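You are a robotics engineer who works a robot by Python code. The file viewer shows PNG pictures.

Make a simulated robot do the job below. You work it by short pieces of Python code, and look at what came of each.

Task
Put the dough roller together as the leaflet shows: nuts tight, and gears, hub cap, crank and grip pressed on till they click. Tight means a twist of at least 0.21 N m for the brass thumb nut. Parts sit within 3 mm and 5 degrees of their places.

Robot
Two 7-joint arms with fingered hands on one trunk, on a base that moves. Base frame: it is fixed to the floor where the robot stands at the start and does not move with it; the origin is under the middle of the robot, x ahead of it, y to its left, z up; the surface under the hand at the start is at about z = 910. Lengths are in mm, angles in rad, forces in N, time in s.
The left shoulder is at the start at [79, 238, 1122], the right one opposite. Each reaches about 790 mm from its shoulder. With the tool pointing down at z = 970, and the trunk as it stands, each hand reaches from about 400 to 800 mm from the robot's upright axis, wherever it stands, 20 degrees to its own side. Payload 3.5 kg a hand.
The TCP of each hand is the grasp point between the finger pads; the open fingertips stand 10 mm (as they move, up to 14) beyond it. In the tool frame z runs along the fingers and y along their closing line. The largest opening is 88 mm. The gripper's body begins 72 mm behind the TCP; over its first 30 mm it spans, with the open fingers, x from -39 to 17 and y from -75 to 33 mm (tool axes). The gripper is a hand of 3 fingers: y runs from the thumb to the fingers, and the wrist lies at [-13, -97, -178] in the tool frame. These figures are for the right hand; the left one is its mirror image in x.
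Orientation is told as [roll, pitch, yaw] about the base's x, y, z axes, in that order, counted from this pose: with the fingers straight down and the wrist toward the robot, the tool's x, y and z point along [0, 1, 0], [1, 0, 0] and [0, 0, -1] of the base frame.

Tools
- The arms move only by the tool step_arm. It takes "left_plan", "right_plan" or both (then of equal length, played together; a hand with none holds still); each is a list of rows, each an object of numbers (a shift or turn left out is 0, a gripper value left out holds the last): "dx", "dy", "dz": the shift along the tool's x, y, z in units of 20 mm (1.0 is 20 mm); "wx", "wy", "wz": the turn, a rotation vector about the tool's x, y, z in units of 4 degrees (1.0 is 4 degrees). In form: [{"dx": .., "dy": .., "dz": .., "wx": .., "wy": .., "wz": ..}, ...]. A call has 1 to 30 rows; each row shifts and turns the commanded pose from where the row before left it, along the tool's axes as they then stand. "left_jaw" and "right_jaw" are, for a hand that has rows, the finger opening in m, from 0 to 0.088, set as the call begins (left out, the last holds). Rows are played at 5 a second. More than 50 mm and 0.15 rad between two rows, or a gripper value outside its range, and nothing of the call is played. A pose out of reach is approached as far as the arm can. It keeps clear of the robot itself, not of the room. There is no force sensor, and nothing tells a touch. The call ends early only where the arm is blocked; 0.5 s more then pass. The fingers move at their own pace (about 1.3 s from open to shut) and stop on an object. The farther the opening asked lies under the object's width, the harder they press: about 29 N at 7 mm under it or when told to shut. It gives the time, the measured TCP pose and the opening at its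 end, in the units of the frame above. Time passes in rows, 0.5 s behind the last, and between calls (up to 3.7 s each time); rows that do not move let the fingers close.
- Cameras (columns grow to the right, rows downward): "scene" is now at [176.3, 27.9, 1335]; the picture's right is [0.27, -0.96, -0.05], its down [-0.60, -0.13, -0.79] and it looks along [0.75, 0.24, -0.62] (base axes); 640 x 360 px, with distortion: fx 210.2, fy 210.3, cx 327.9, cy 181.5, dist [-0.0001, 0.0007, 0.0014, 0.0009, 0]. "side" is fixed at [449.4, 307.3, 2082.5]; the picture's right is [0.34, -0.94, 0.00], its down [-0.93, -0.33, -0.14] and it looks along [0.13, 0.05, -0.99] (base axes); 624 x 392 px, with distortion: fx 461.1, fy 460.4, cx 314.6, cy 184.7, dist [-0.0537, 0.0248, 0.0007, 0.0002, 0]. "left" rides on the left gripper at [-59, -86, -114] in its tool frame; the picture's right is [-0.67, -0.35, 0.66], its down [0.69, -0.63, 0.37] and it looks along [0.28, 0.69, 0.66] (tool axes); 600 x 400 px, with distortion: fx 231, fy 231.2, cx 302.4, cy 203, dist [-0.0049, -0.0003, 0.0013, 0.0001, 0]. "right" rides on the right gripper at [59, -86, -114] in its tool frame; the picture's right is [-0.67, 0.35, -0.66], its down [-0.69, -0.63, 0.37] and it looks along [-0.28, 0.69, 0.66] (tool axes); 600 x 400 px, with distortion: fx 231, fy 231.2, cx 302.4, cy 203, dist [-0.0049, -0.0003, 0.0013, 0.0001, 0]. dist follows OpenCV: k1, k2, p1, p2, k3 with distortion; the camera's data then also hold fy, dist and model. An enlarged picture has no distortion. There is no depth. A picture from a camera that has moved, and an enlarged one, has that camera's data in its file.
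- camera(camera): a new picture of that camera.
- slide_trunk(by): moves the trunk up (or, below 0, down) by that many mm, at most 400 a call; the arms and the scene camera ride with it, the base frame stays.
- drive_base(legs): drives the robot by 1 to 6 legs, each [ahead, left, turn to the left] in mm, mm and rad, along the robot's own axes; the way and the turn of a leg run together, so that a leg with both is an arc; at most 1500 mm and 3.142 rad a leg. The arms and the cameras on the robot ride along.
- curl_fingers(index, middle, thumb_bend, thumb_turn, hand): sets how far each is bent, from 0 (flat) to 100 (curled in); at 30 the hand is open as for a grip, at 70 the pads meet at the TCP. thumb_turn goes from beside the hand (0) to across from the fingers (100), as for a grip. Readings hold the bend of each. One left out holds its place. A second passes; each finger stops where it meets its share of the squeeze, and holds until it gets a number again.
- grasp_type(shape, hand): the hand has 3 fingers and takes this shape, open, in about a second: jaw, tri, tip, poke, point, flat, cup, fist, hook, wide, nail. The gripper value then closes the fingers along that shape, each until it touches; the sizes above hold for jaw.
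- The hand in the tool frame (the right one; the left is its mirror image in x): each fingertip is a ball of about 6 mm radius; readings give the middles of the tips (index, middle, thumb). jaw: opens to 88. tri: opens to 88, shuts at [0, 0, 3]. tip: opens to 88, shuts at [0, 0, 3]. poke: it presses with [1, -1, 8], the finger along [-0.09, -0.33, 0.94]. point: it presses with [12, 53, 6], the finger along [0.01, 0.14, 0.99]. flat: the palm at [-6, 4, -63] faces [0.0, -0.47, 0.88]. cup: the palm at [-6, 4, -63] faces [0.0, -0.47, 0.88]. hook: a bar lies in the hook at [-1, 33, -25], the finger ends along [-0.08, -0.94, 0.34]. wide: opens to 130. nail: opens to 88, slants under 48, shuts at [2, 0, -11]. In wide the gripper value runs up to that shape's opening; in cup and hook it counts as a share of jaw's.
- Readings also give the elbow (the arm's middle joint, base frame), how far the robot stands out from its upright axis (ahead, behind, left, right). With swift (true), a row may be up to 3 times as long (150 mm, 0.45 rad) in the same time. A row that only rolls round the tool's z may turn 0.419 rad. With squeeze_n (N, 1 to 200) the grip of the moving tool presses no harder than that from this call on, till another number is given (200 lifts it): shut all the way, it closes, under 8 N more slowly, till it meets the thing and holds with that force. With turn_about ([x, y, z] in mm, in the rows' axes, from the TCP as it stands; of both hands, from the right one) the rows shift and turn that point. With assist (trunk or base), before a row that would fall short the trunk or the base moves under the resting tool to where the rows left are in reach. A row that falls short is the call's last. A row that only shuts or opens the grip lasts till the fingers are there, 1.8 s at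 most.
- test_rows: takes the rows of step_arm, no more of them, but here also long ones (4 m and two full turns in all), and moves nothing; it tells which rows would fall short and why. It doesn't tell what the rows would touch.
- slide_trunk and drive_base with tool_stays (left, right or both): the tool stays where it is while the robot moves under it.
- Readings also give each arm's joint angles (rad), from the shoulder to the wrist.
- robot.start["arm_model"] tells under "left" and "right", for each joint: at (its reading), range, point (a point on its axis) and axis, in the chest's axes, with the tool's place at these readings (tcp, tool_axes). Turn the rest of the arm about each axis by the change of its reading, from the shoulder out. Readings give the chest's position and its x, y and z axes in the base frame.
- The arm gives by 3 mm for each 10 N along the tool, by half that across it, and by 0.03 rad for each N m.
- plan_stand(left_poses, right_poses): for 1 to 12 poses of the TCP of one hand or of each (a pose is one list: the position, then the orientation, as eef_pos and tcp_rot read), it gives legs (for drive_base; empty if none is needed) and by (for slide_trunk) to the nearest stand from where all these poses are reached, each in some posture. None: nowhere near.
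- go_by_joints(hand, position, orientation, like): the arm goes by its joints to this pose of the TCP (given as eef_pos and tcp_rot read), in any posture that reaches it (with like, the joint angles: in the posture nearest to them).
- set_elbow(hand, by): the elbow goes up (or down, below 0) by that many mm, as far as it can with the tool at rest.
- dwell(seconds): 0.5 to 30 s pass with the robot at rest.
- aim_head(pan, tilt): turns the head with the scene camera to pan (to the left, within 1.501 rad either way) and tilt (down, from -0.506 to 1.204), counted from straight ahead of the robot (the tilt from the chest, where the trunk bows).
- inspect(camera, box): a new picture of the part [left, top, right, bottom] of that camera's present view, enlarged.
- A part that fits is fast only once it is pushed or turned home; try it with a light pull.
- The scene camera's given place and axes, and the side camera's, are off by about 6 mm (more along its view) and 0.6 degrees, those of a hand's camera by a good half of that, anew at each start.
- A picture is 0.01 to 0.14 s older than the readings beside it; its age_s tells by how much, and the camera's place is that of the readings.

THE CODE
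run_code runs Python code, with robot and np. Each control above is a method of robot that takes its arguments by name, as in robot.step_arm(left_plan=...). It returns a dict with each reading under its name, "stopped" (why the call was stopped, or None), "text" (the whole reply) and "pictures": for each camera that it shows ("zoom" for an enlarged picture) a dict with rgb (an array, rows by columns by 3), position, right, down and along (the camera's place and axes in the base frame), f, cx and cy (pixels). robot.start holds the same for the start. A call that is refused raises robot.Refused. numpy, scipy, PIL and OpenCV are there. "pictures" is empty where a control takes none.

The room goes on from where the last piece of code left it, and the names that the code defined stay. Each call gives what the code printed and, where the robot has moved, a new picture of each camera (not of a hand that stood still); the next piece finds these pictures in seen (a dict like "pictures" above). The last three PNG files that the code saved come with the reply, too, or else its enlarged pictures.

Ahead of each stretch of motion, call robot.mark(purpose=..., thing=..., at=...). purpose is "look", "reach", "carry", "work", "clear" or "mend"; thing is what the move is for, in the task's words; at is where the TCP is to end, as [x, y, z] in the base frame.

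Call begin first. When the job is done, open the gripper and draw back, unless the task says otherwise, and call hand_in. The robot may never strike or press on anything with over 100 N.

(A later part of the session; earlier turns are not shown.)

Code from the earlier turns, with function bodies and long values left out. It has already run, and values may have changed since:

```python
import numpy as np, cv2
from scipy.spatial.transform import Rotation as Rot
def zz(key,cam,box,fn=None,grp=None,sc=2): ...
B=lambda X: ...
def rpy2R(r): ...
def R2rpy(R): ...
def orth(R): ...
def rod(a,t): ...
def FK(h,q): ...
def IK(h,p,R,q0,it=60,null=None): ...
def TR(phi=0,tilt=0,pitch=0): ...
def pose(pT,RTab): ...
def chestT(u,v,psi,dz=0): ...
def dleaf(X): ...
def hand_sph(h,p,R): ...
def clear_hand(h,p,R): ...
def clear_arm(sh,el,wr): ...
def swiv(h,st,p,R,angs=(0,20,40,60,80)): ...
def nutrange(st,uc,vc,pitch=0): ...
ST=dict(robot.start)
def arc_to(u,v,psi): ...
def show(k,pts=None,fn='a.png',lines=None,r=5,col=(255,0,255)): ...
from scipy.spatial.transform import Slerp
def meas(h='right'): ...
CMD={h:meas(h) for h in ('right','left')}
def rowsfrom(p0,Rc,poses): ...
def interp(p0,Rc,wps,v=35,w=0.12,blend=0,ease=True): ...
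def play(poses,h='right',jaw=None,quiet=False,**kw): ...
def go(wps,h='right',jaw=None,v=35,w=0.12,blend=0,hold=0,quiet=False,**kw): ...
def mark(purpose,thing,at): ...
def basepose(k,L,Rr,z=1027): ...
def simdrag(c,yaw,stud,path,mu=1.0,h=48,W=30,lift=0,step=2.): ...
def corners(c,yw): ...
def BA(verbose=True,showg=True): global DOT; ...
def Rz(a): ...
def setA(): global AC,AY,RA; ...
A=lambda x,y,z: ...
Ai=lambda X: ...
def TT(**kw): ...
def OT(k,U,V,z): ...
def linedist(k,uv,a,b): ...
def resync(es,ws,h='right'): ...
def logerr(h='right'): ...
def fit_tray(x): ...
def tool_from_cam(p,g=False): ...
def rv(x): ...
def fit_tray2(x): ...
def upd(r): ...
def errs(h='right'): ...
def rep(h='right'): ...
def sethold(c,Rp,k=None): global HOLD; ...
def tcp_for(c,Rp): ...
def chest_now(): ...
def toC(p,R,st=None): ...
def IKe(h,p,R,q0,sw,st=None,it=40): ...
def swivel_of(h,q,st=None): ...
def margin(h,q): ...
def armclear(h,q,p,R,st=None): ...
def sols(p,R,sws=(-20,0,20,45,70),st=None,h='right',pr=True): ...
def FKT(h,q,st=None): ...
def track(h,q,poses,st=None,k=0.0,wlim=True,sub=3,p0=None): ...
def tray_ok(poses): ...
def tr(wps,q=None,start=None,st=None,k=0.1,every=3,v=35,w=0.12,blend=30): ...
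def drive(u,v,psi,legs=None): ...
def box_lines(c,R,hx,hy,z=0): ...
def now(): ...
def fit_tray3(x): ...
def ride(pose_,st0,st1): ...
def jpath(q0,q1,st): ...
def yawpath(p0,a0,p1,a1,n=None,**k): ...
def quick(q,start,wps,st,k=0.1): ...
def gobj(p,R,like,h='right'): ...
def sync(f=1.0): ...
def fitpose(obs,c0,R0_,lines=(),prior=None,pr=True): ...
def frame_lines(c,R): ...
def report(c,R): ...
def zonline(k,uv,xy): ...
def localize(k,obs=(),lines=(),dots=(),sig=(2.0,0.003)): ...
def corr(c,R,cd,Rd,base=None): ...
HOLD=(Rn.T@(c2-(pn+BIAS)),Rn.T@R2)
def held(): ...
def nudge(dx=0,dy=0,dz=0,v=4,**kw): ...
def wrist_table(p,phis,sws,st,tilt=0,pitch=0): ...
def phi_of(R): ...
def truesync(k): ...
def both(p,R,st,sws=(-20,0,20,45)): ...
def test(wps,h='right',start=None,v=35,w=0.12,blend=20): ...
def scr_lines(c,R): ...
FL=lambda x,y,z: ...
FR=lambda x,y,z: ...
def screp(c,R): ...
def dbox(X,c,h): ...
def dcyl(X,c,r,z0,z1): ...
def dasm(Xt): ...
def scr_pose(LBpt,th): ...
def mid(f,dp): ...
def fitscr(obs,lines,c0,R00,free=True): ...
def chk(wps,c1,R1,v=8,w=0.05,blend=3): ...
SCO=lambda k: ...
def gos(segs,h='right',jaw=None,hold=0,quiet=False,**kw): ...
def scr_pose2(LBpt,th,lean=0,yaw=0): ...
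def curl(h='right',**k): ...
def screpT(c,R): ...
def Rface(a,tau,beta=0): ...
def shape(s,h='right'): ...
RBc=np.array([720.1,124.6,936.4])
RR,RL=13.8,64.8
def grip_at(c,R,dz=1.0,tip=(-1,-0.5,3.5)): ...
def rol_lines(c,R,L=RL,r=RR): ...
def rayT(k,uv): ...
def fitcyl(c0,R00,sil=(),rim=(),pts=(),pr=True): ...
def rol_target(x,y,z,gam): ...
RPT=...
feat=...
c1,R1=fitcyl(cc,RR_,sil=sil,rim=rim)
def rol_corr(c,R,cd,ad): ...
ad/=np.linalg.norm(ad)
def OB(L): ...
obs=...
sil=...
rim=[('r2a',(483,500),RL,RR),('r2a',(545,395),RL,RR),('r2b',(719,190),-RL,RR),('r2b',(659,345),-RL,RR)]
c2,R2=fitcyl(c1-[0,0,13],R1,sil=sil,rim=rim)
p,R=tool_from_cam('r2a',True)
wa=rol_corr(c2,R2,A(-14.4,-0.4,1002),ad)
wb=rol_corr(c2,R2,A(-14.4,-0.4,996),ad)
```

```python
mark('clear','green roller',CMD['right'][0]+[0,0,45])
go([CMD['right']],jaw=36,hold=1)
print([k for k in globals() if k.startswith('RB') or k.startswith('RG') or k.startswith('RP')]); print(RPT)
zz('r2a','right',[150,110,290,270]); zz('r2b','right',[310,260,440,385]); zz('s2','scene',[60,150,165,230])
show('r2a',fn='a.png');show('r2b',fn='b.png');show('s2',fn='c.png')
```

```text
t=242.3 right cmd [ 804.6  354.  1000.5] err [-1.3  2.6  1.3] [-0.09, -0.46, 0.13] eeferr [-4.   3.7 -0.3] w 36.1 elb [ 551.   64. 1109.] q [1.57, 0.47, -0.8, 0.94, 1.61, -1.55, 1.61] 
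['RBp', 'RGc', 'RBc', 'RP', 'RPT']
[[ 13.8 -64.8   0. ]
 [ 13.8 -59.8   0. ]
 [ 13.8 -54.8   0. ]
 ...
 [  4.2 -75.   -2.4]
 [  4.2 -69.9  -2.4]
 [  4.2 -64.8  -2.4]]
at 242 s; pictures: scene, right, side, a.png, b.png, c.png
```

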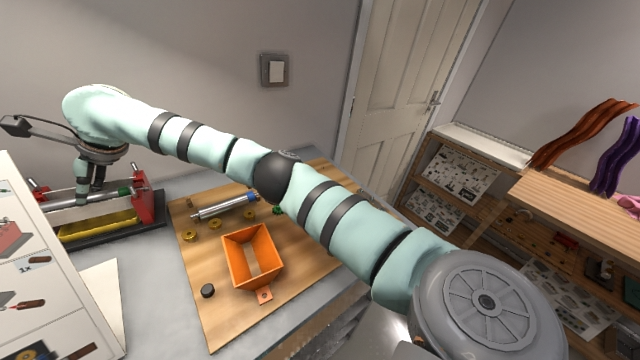

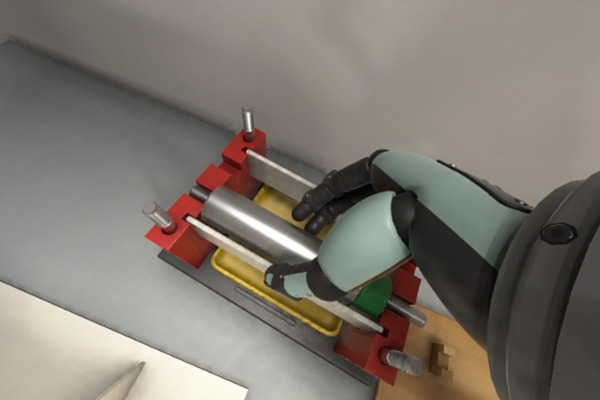

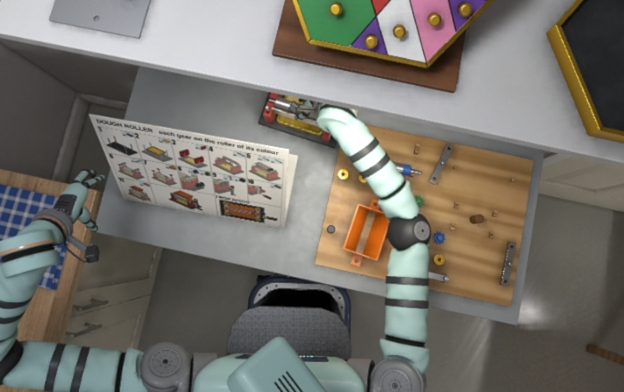

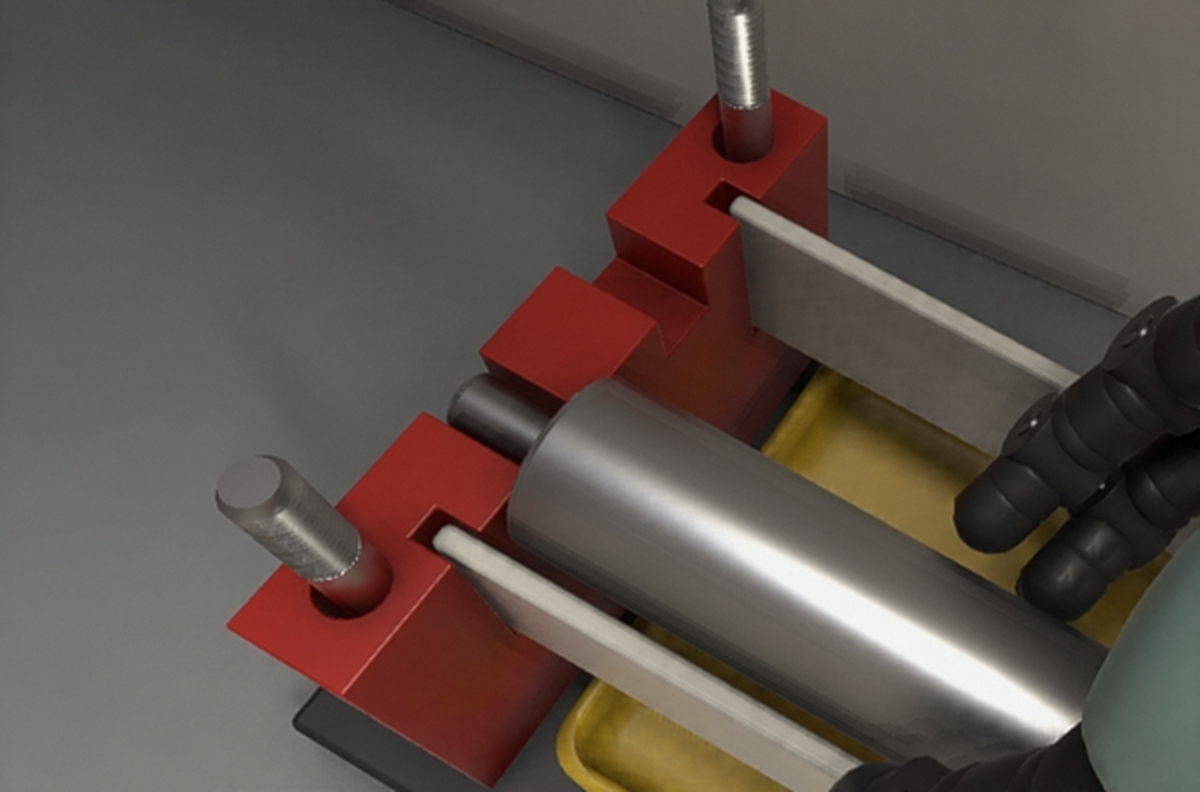

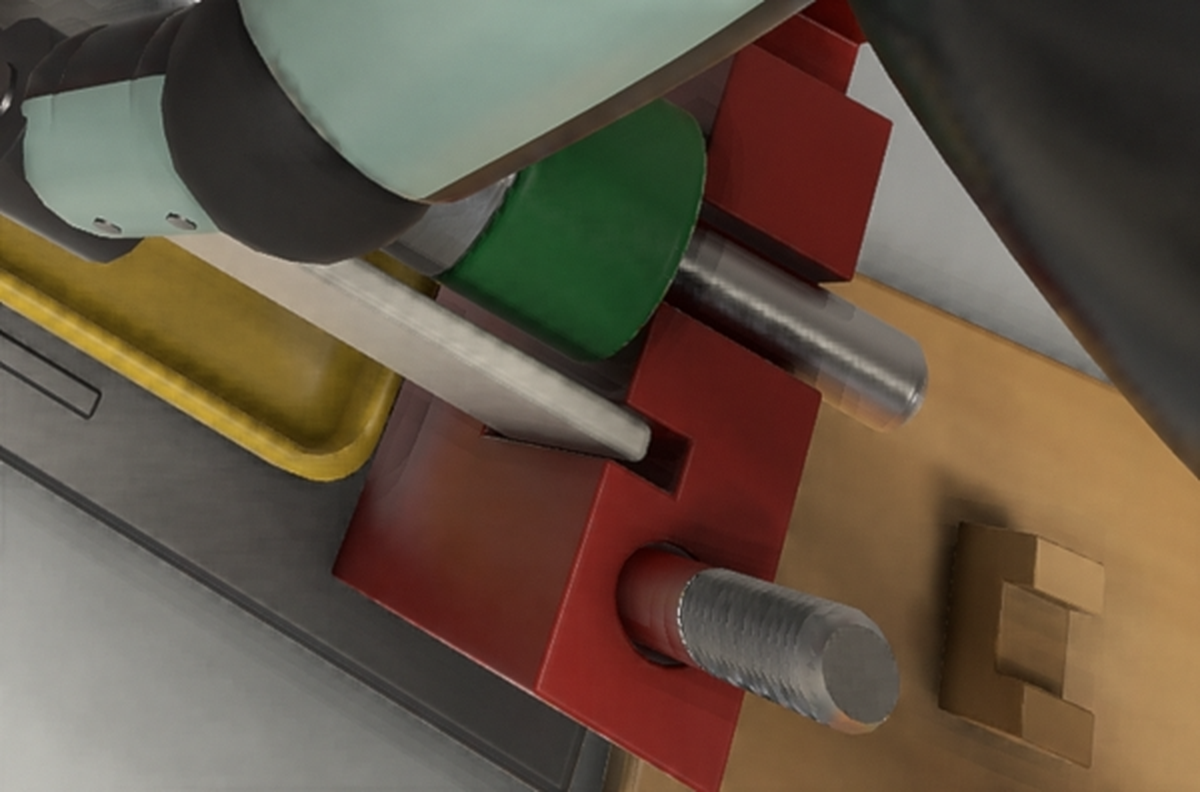

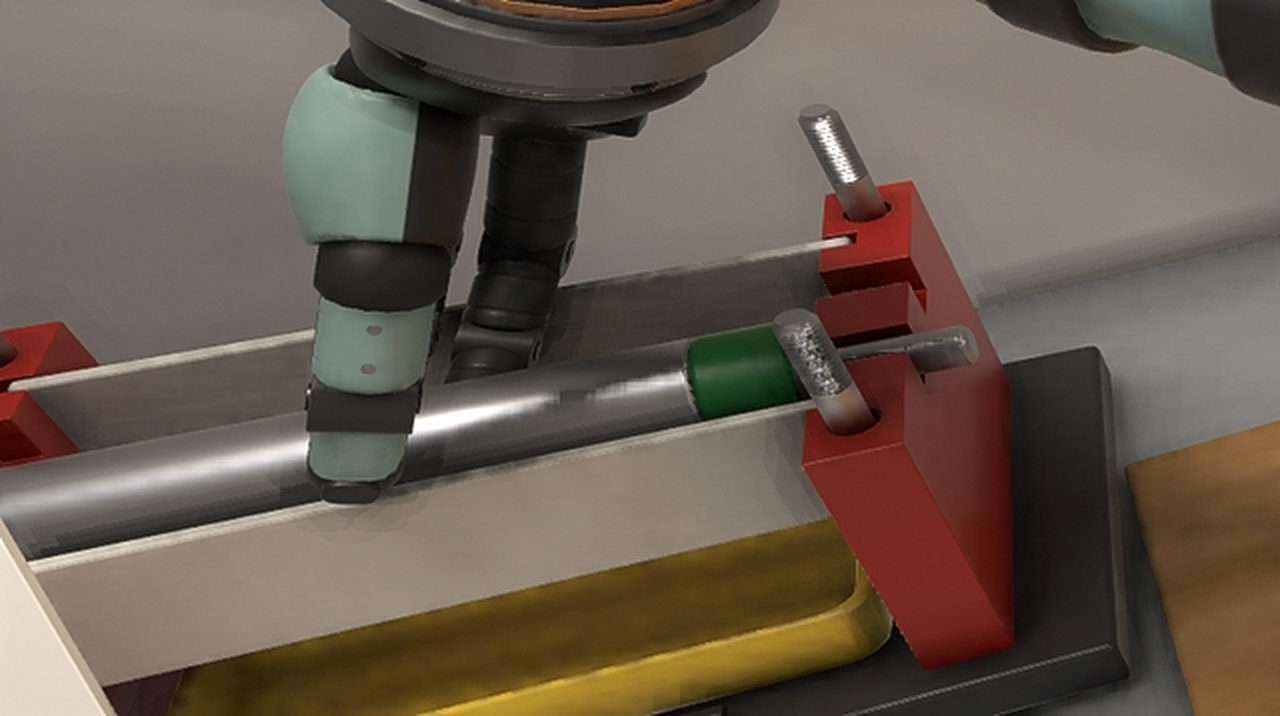

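```python
p0,R0c=CMD['right']
Rb=TR(0,6); pb=grip_at(RBc,Rb)
OFF=np.array([0.3,1.5,-0.5])
w1=[(p0+[0,0,42],R0c),(A(-8,-130,1050),Rot.from_matrix(R0c).as_matrix()@rv([0,0,0])),(pb+[0,0,45]-OFF,Rb)]
w1[1]=(w1[1][0],Slerp([0,1],Rot.from_matrix([R0c,Rb]))([0.55]).as_matrix()[0])
test(w1,blend=15)
q1=tr(w1,every=0,blend=15)
# later carry
H_=(Rb.T@(RBc-pb),Rb.T@np.eye(3))
def tf(c,Rp,H=H_): R=Rp@H[1].T; return np.array(c)-R@H[0],R
w2b=[tf(RBc+[0,0,70],np.eye(3)),tf(*rol_target(-2,-175,1032,5)),tf(*rol_target(2,-20,1032,7)),tf(*rol_target(14.2,-0.2,1022,7)),tf(*rol_target(14.2,-0.2,1005,7))]
tr(w2b,q=q1,start=(pb,Rb),every=2,blend=10)
for p,R in interp(*CMD['right'],w1,blend=15):
    tips=p+np.array(ST['right_fingertips'])@R.T; print(Ai(p).round(0),[x.min().round(0) for x in dasm(tips)],end=' | ')
```

```text
10 rows: every row is in reach | hand clr 63
    k 0.0 e0.00 st0.16 c63 [1.2, 1.2, -0.8, 1.9, 1.5, -1.7, 1.7]
    k 0.1 e0.00 st0.16 c63 [1.2, 1.2, -0.8, 1.9, 1.5, -1.7, 1.7]
    k 0.3 e0.00 st0.16 c63 [1.3, 1.2, -0.9, 1.9, 1.5, -1.7, 1.7]
   9 [720. 124. 986.] [1.24, 1.19, -0.82, 1.94, 1.52, -1.69, 1.72] e 0.0 sw -9 elb [ 489. -156. 1111.] clr 111
   maxerr 0.0 maxstep 0.16 minclr 63
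   0 [721. 125. 958.] [1.18, 1.17, -0.84, 1.94, 1.43, -1.64, 1.72] e 0.0 sw -9 elb [ 488. -156. 1096.] clr 96
   2 [ 730.  132. 1014.] [1.34, 1.17, -0.85, 1.87, 1.6, -1.75, 1.73] e 0.0 sw -9 elb [ 500. -143. 1128.] clr 128
   4 [ 782.  170. 1032.] [1.5, 0.96, -0.92, 1.52, 1.64, -1.81, 1.7] e 0.0 sw -12 elb [ 534.  -79. 1138.] clr 98
   6 [ 802.  228. 1037.] [1.61, 0.76, -0.97, 1.28, 1.63, -1.83, 1.69] e 0.0 sw -13 elb [ 551.  -15. 1146.] clr 67
   8 [ 811.  293. 1036.] [1.71, 0.55, -0.99, 1.01, 1.58, -1.79, 1.65] e 0.0 sw -13 elb [ 554.   55. 1154.] clr 56
   10 [ 829.  350. 1024.] [1.83, 0.25, -0.99, 0.49, 1.48, -1.62, 1.41] e 0.0 sw -15 elb [ 531.  148. 1164.] clr 36
   11 [ 831.  352. 1009.] [1.81, 0.24, -0.99, 0.48, 1.46, -1.58, 1.4] e 0.0 sw -15 elb [ 531.  151. 1157.] clr 32
   maxerr 0.0 maxstep 0.33 minclr 32
[ -11.   -0. 1018.] [np.float64(61.0), np.float64(71.0)] | [ -11.  -11. 1042.] [np.float64(60.0), np.float64(64.0)] | [ -10.  -45. 1045.] [np.float64(40.0), np.float64(35.0)] | [  -9.  -79. 1047.] [np.float64(39.0), np.float64(24.0)] | [  -8. -114. 1049.] [np.float64(52.0), np.float64(42.0)] | [ -16. -144. 1042.] [np.float64(66.0), np.float64(69.0)] | [ -32. -171. 1026.] [np.float64(83.0), np.float64(92.0)] | [ -47. -198. 1010.] [np.float64(107.0), np.float64(113.0)] | [ -63. -225.  994.] [np.float64(133.0), np.float64(138.0)] | [ -70. -238.  986.] [np.float64(146.0), np.float64(151.0)] |
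at 242 s; pictures: scene, side
```

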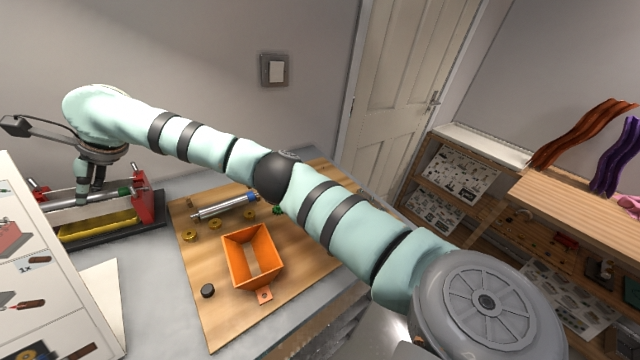

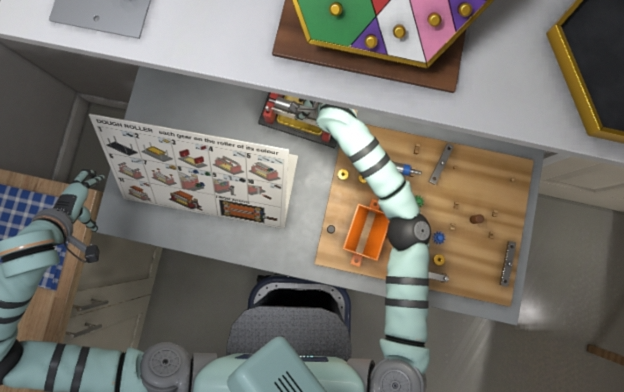

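```python
Rb=TR(0,10); pb=grip_at(RBc,Rb)
w1=[(p0+[2,0,42],R0c),(A(-8,-130,1050),Slerp([0,1],Rot.from_matrix([R0c,Rb]))([0.55]).as_matrix()[0]),(pb+[0,0,36]-OFF,Rb)]
mark('reach','blue roller',pb)
go(w1,blend=15,jaw=42,v=32)
zz('r1','right',[80,110,440,380]); show('r1',lines=rol_lines(RBc,np.eye(3)),fn='a.png')
zz('d1','side',[350,140,440,200]); show('d1',lines=rol_lines(RBc,np.eye(3)),fn='b.png')
```

```text
t=245.9 right cmd [720.3 123.5 977.5] err [-2.4  1.5  4.6] [0.01, -0.24, -0.07] eeferr [-2.6  3.2  3.7] w 42.6 elb [ 481. -164. 1098.] q [1.15, 1.19, -0.73, 1.97, 1.5, -1.66, 1.72]
at 246 s; pictures: scene, right, side, a.png, b.png
```

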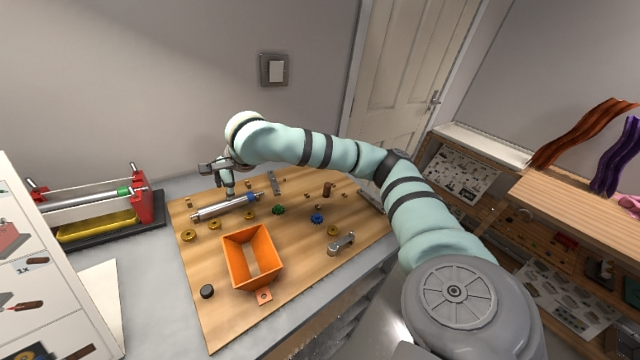

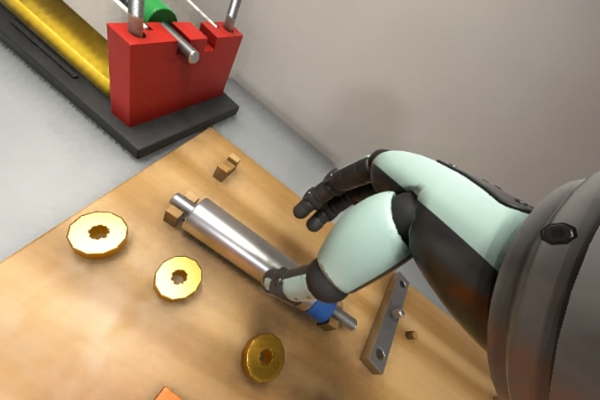

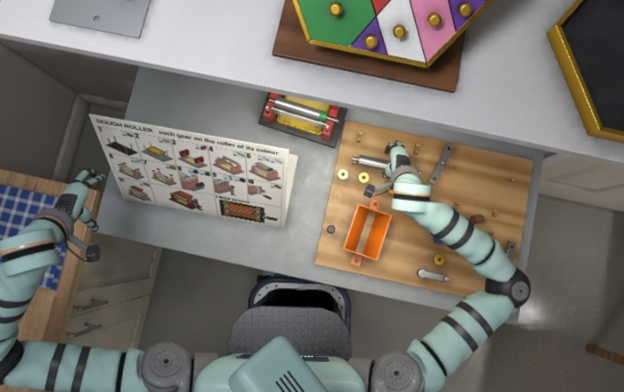

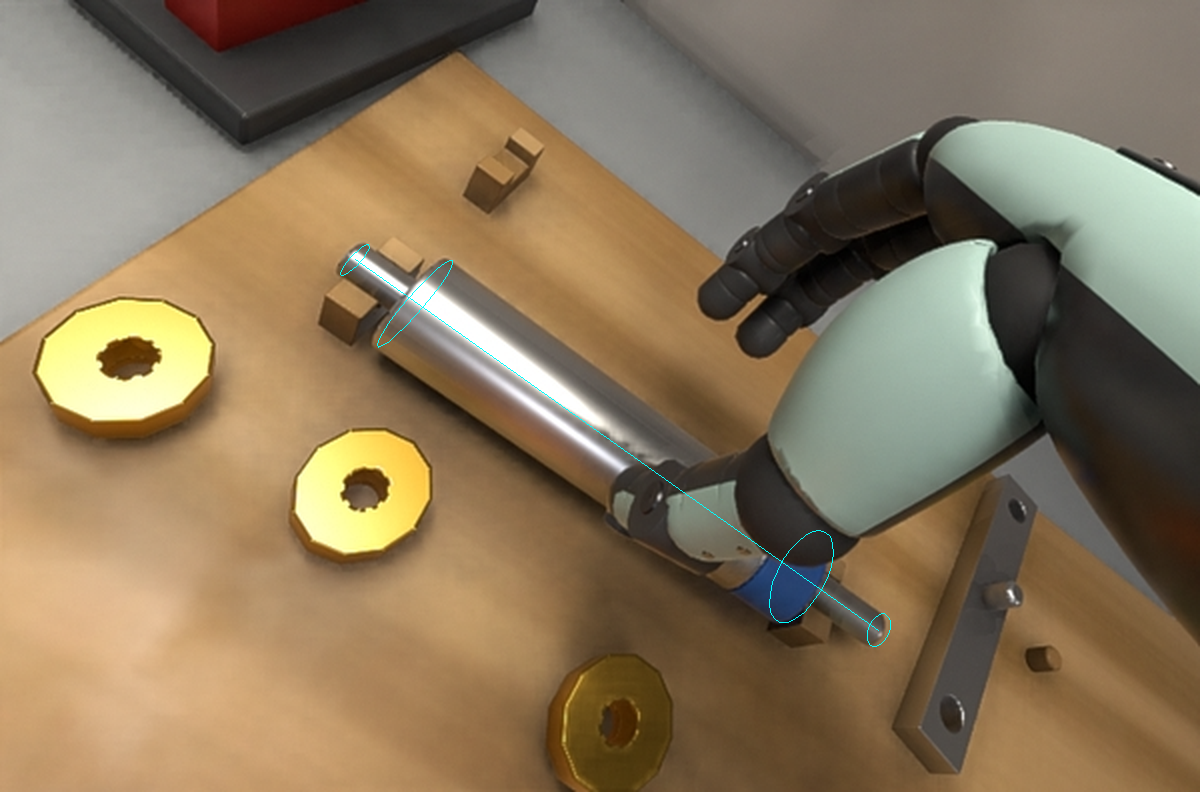

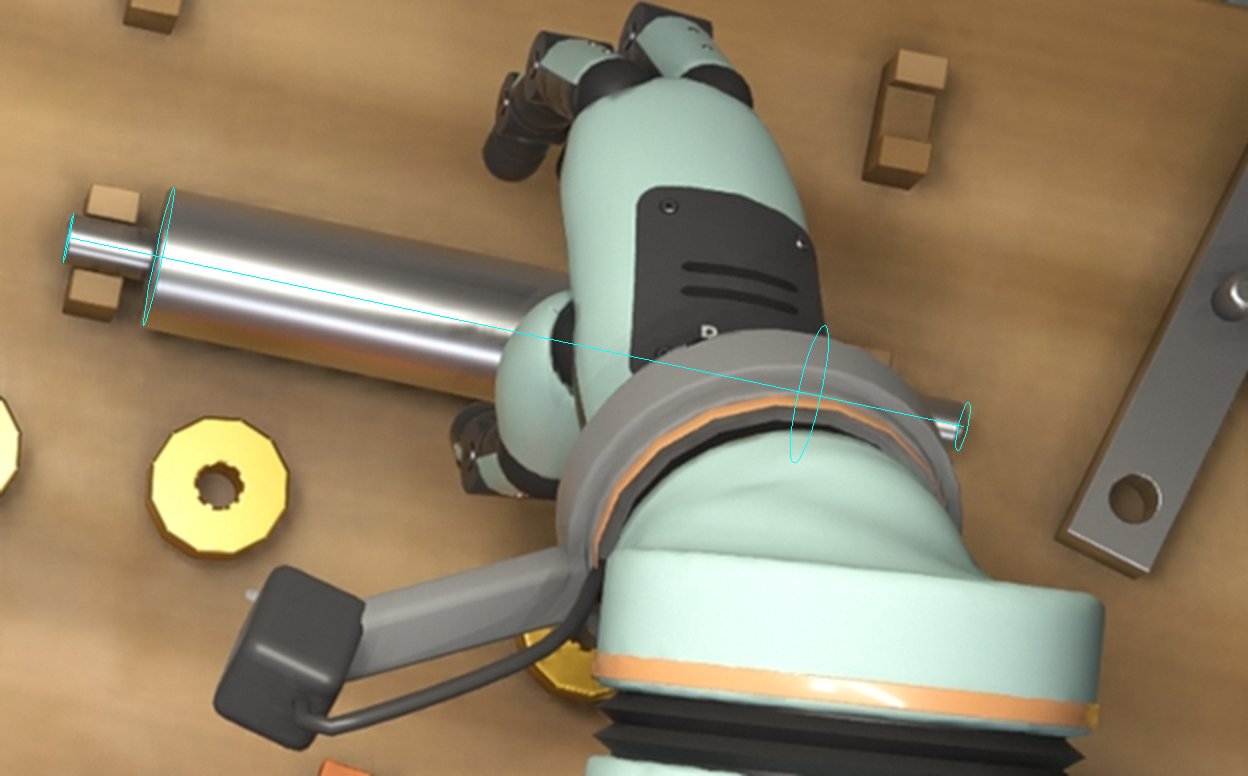

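```python
go([(pb-np.array([-0.8,1.5,0]),Rb)],v=14,hold=1)
p,R=now(); print(p-pb,[ (p+R@np.array(t)-RBc).round(1) for t in ST['right_fingertips']])
zz('r1','right',[80,110,440,380]); show('r1',lines=rol_lines(RBc,np.eye(3)),fn='a.png')
```

```text
t=247.1 right cmd [721.4 123.5 941. ] err [0.8 1.2 0.5] [0.01, -0.25, -0.15] eeferr [-0.6  2.3  0.3] w 42.6 elb [ 478. -166. 1072.] q [1.07, 1.16, -0.75, 1.96, 1.38, -1.58, 1.7] 
[ 1.6 -0.3  0.5] [array([29.1,  5.8,  2.7]), array([30.2, -9.2,  1. ]), array([-25.9,   0.5,   2.7])]
at 247 s; pictures: scene, right, side, a.png
```

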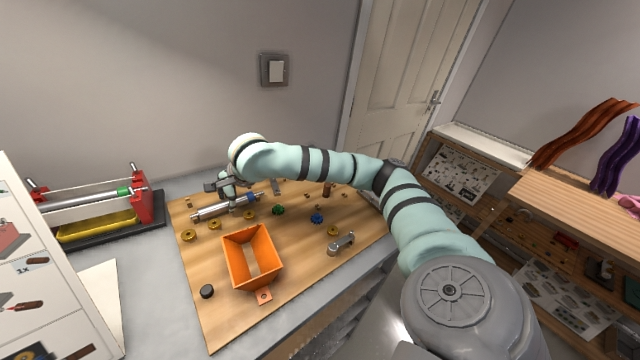

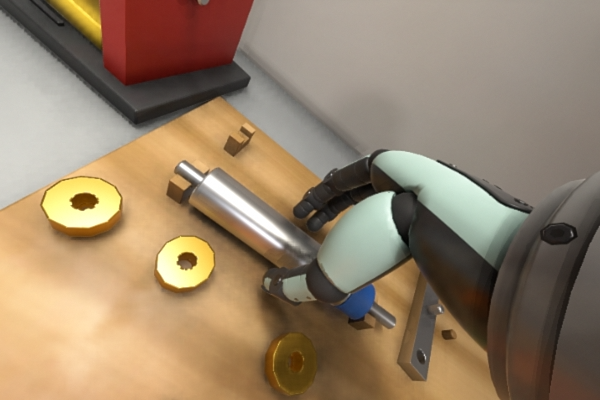

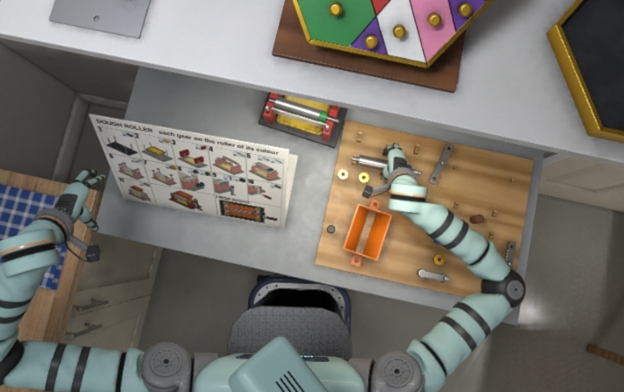

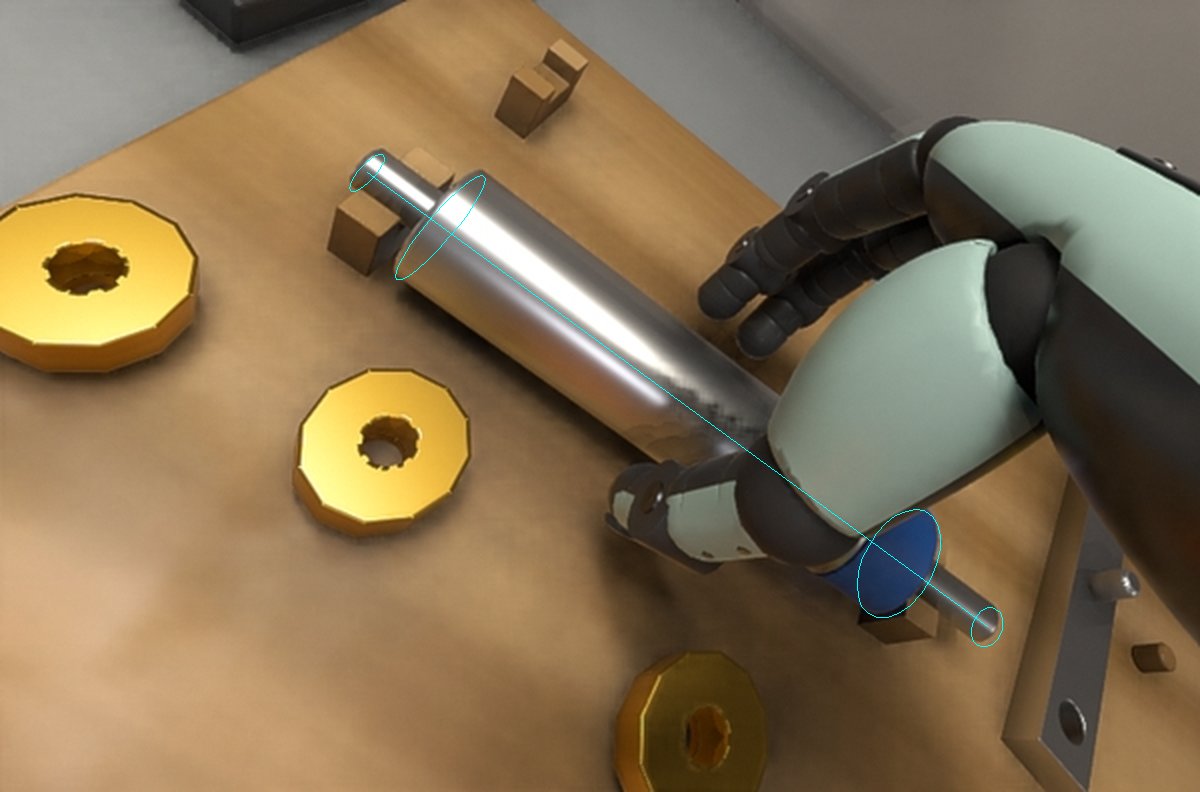

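```python
pc=CMD['right'][0]+[-1.2,0,-0.5]
go([(pc,Rb)],jaw=12,hold=4,squeeze_n=28)
print(ST['right_fingertips'])
sethold(RBc,np.eye(3))
mark('carry','blue roller',tcp_for(*rol_target(14.2,-0.2,1005,7))[0])
go([(pc+[0,0,20],Rb),(pc+[18,6,65],Rb)],v=14,blend=8)
zz('r1','right',[130,130,440,380]); p,R=now(); cc=p+R@HOLD[0]; RR_=R@HOLD[1]; show('r1',lines=rol_lines(cc,RR_),fn='a.png')
```

```text
t=248.5 right cmd [720.2 123.5 940.5] err [ 0.1  2.4 -0.6] [0.14, -0.16, -0.0] eeferr [-1.3  2.3 -0.1] w 19.4 elb [ 478. -167. 1075.] q [1.07, 1.16, -0.75, 1.97, 1.38, -1.58, 1.7] 
[[3.9, 16.4, 3.4], [-9.6, 17.0, 3.4], [-0.8, -16.3, 1.8]]
t=250.0 right cmd [ 738.2  129.5 1005.5] err [-0.7  1.7 -1. ] [0.05, -0.03, -0.03] eeferr [-1.6  2.1 -0.4] w 8.9 elb [ 490. -153. 1105.] q [1.23, 1.16, -0.73, 1.88, 1.56, -1.69, 1.68]
at 250 s; pictures: scene, right, side, a.png
```

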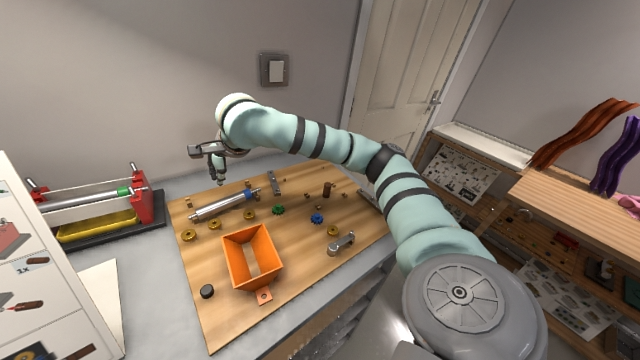

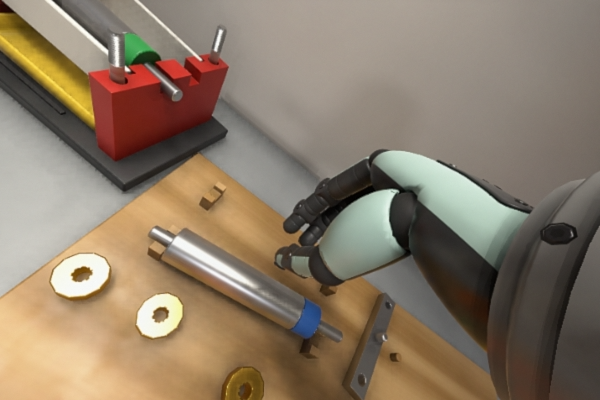

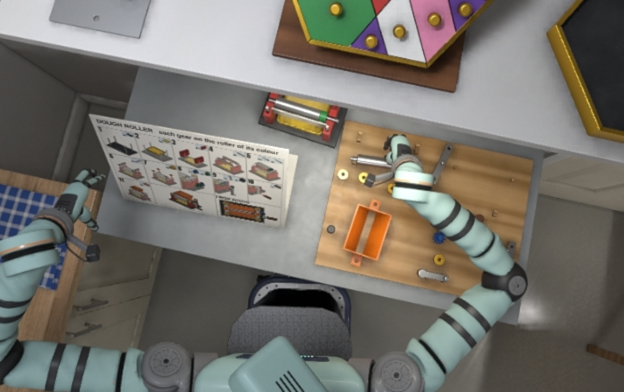

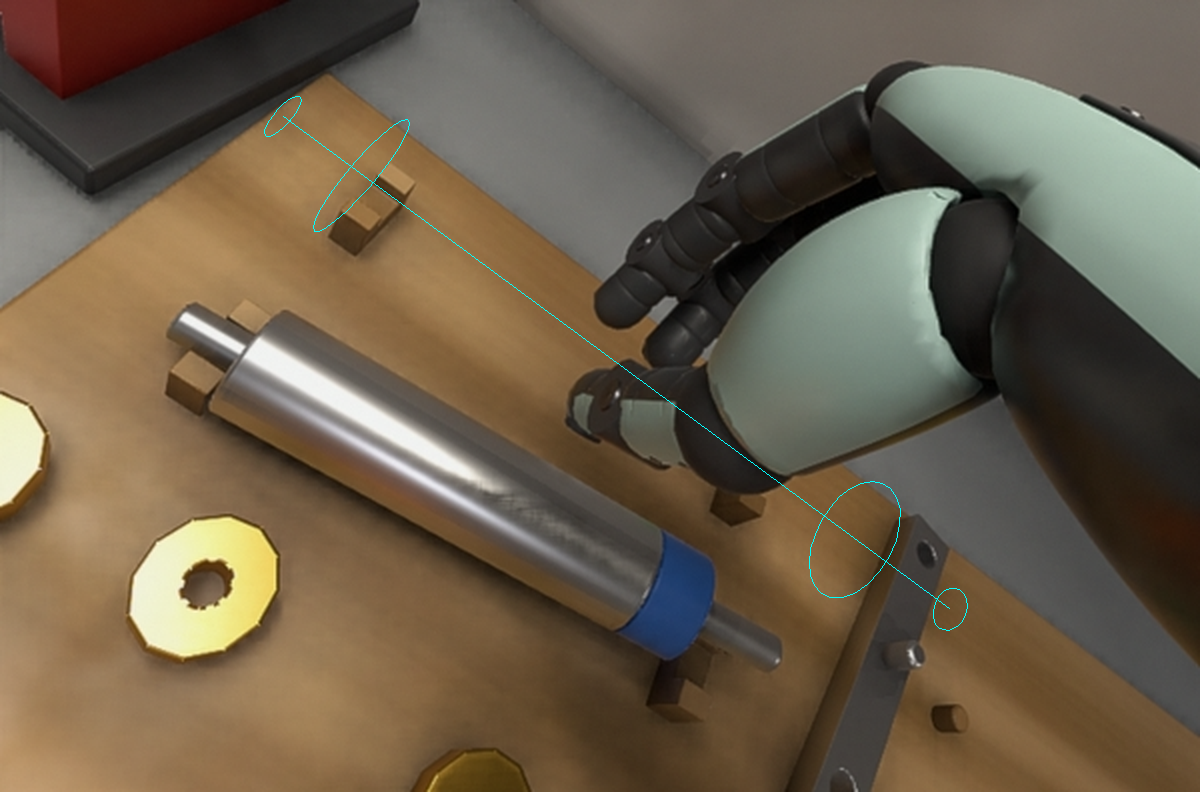

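```python
zz('r1','right',[130,200,360,380]); show('r1',fn='a.png')
zz('s1','scene',[180,170,290,235]); show('s1',lines=rol_lines(RBc,np.eye(3)),fn='b.png')
zz('d1','side',[345,135,435,195]); show('d1',lines=rol_lines(RBc,np.eye(3)),fn='c.png')
print(ST['right_fingertips'])
```

```text
[[5.9, 12.9, 3.4], [-10.0, 12.3, 2.9], [0.2, -11.7, 2.3]]
at 250 s; pictures: a.png, b.png, c.png
```

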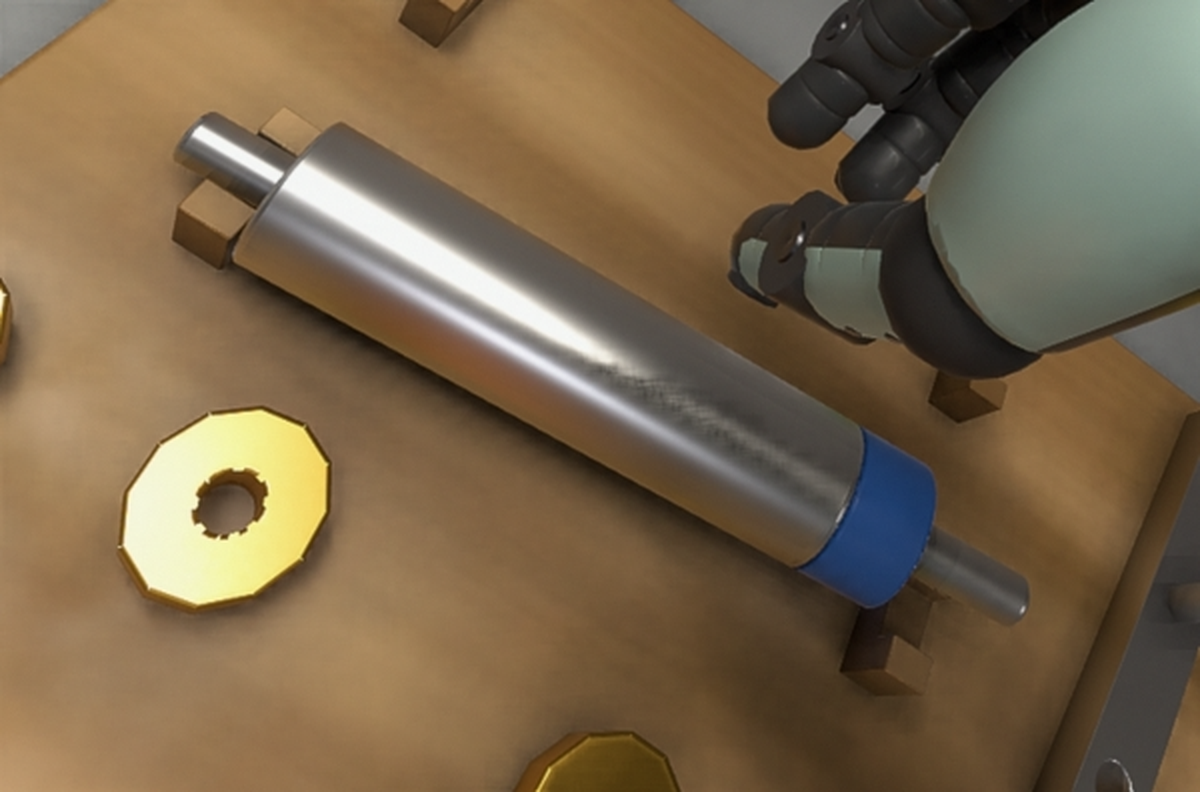

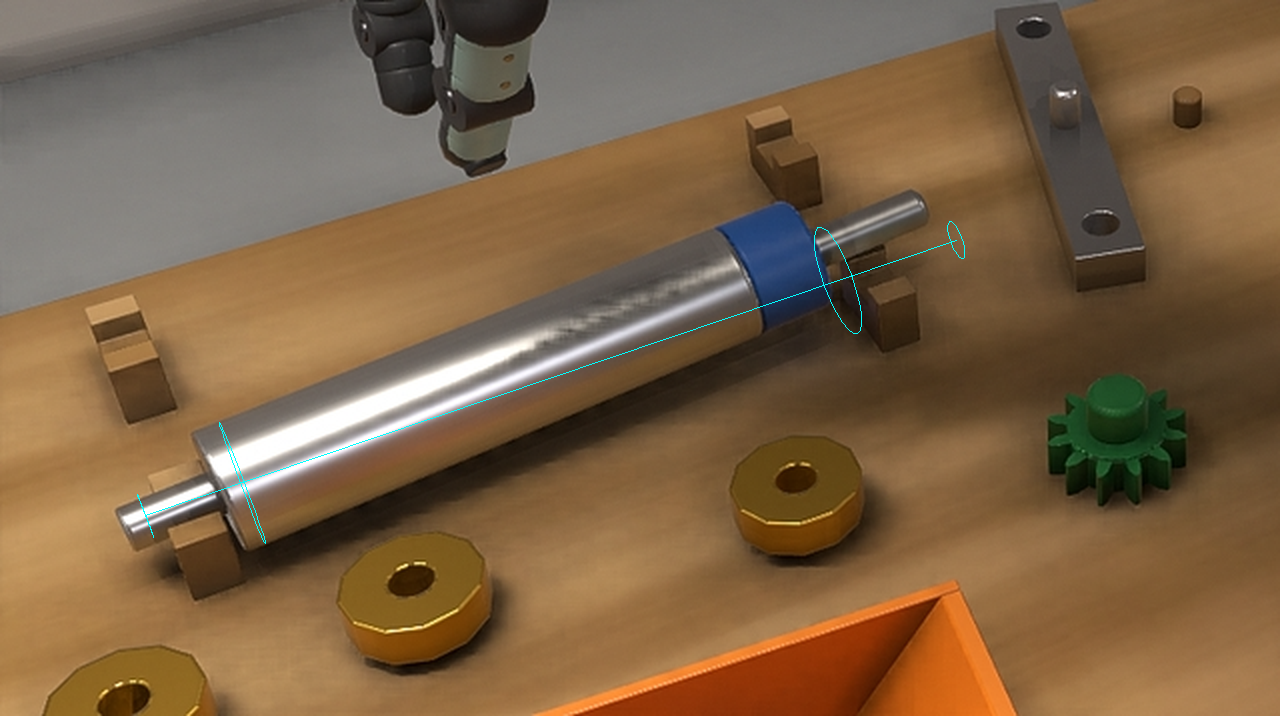

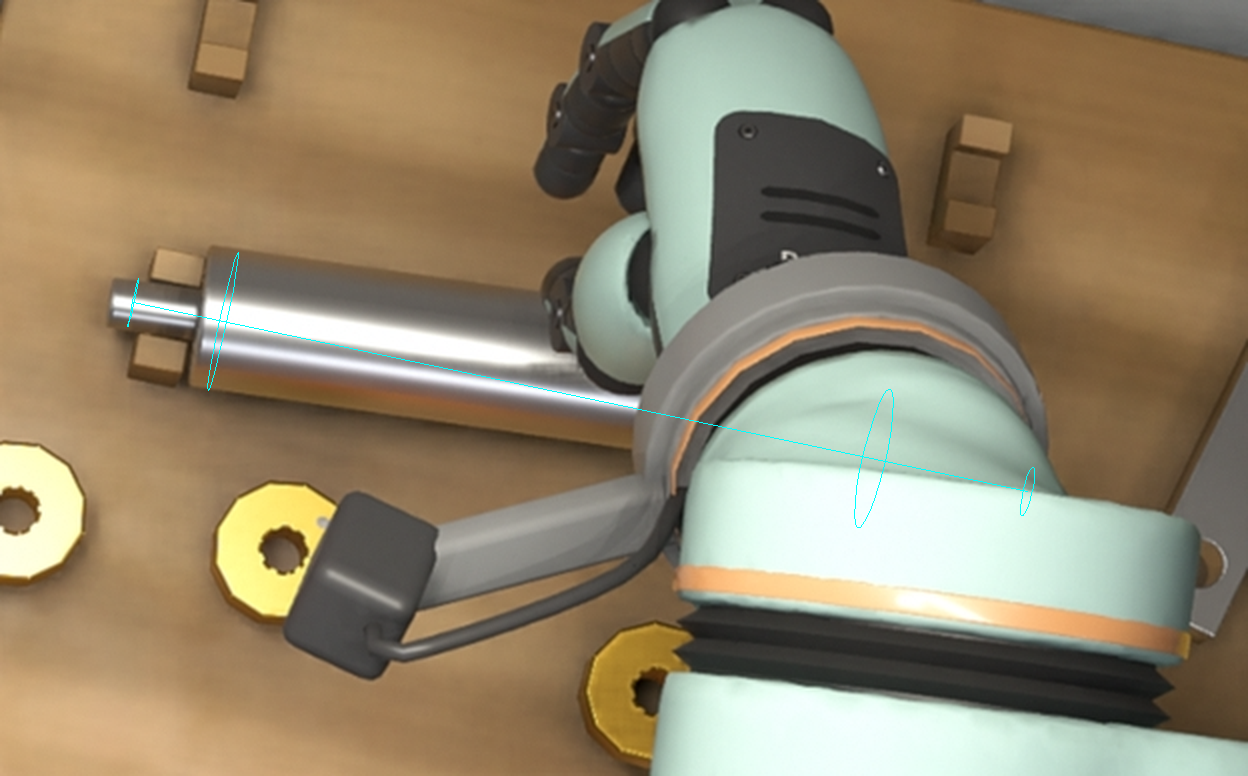

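```python
sil=[('d1',(300,258),RR),('d1',(500,286),RR),('d1',(300,403),RR),('d1',(600,446),RR),
('r1',(400,158),RR),('r1',(800,391),RR),('r1',(300,301),RR),('r1',(750,540),RR),('r1',(980,552),4.85),('r1',(960,600),4.85),
('s1',(300,391),RR),('s1',(650,255),RR),('s1',(350,504),RR),('s1',(700,357),RR),('s1',(870,208),4.85),('s1',(880,240),4.85)]
rim=[('r1',(283,175),RL,RR),('r1',(935,500),-RL,RR),('r1',(915,567),-RL,RR),('d1',(196,320),RL,RR)]
cb,Rbl=fitcyl(RBc+[4,4,2],np.eye(3),sil=sil,rim=rim)
print(cb,Rbl[:,1].round(3).tolist())
show('r1',lines=rol_lines(cb,Rbl),fn='a.png');show('s1',lines=rol_lines(cb,Rbl),fn='b.png');show('d1',lines=rol_lines(cb,Rbl),fn='c.png')
```

```text
cyl [724.45, 130.88, 938.31, -1.48, 4.06] res [ 0.2 -0.   0.3  0.8  0.2  0.2 -0.1 -0.6 -0.2  0.  -0.5 -0.6 -0.4 -0.4 -0.6 -0.9  0.1 -0.2 -0.   0.3]
[724.4 130.9 938.3] [-0.071, 0.997, -0.026]
at 250 s; pictures: a.png, b.png, c.png
```

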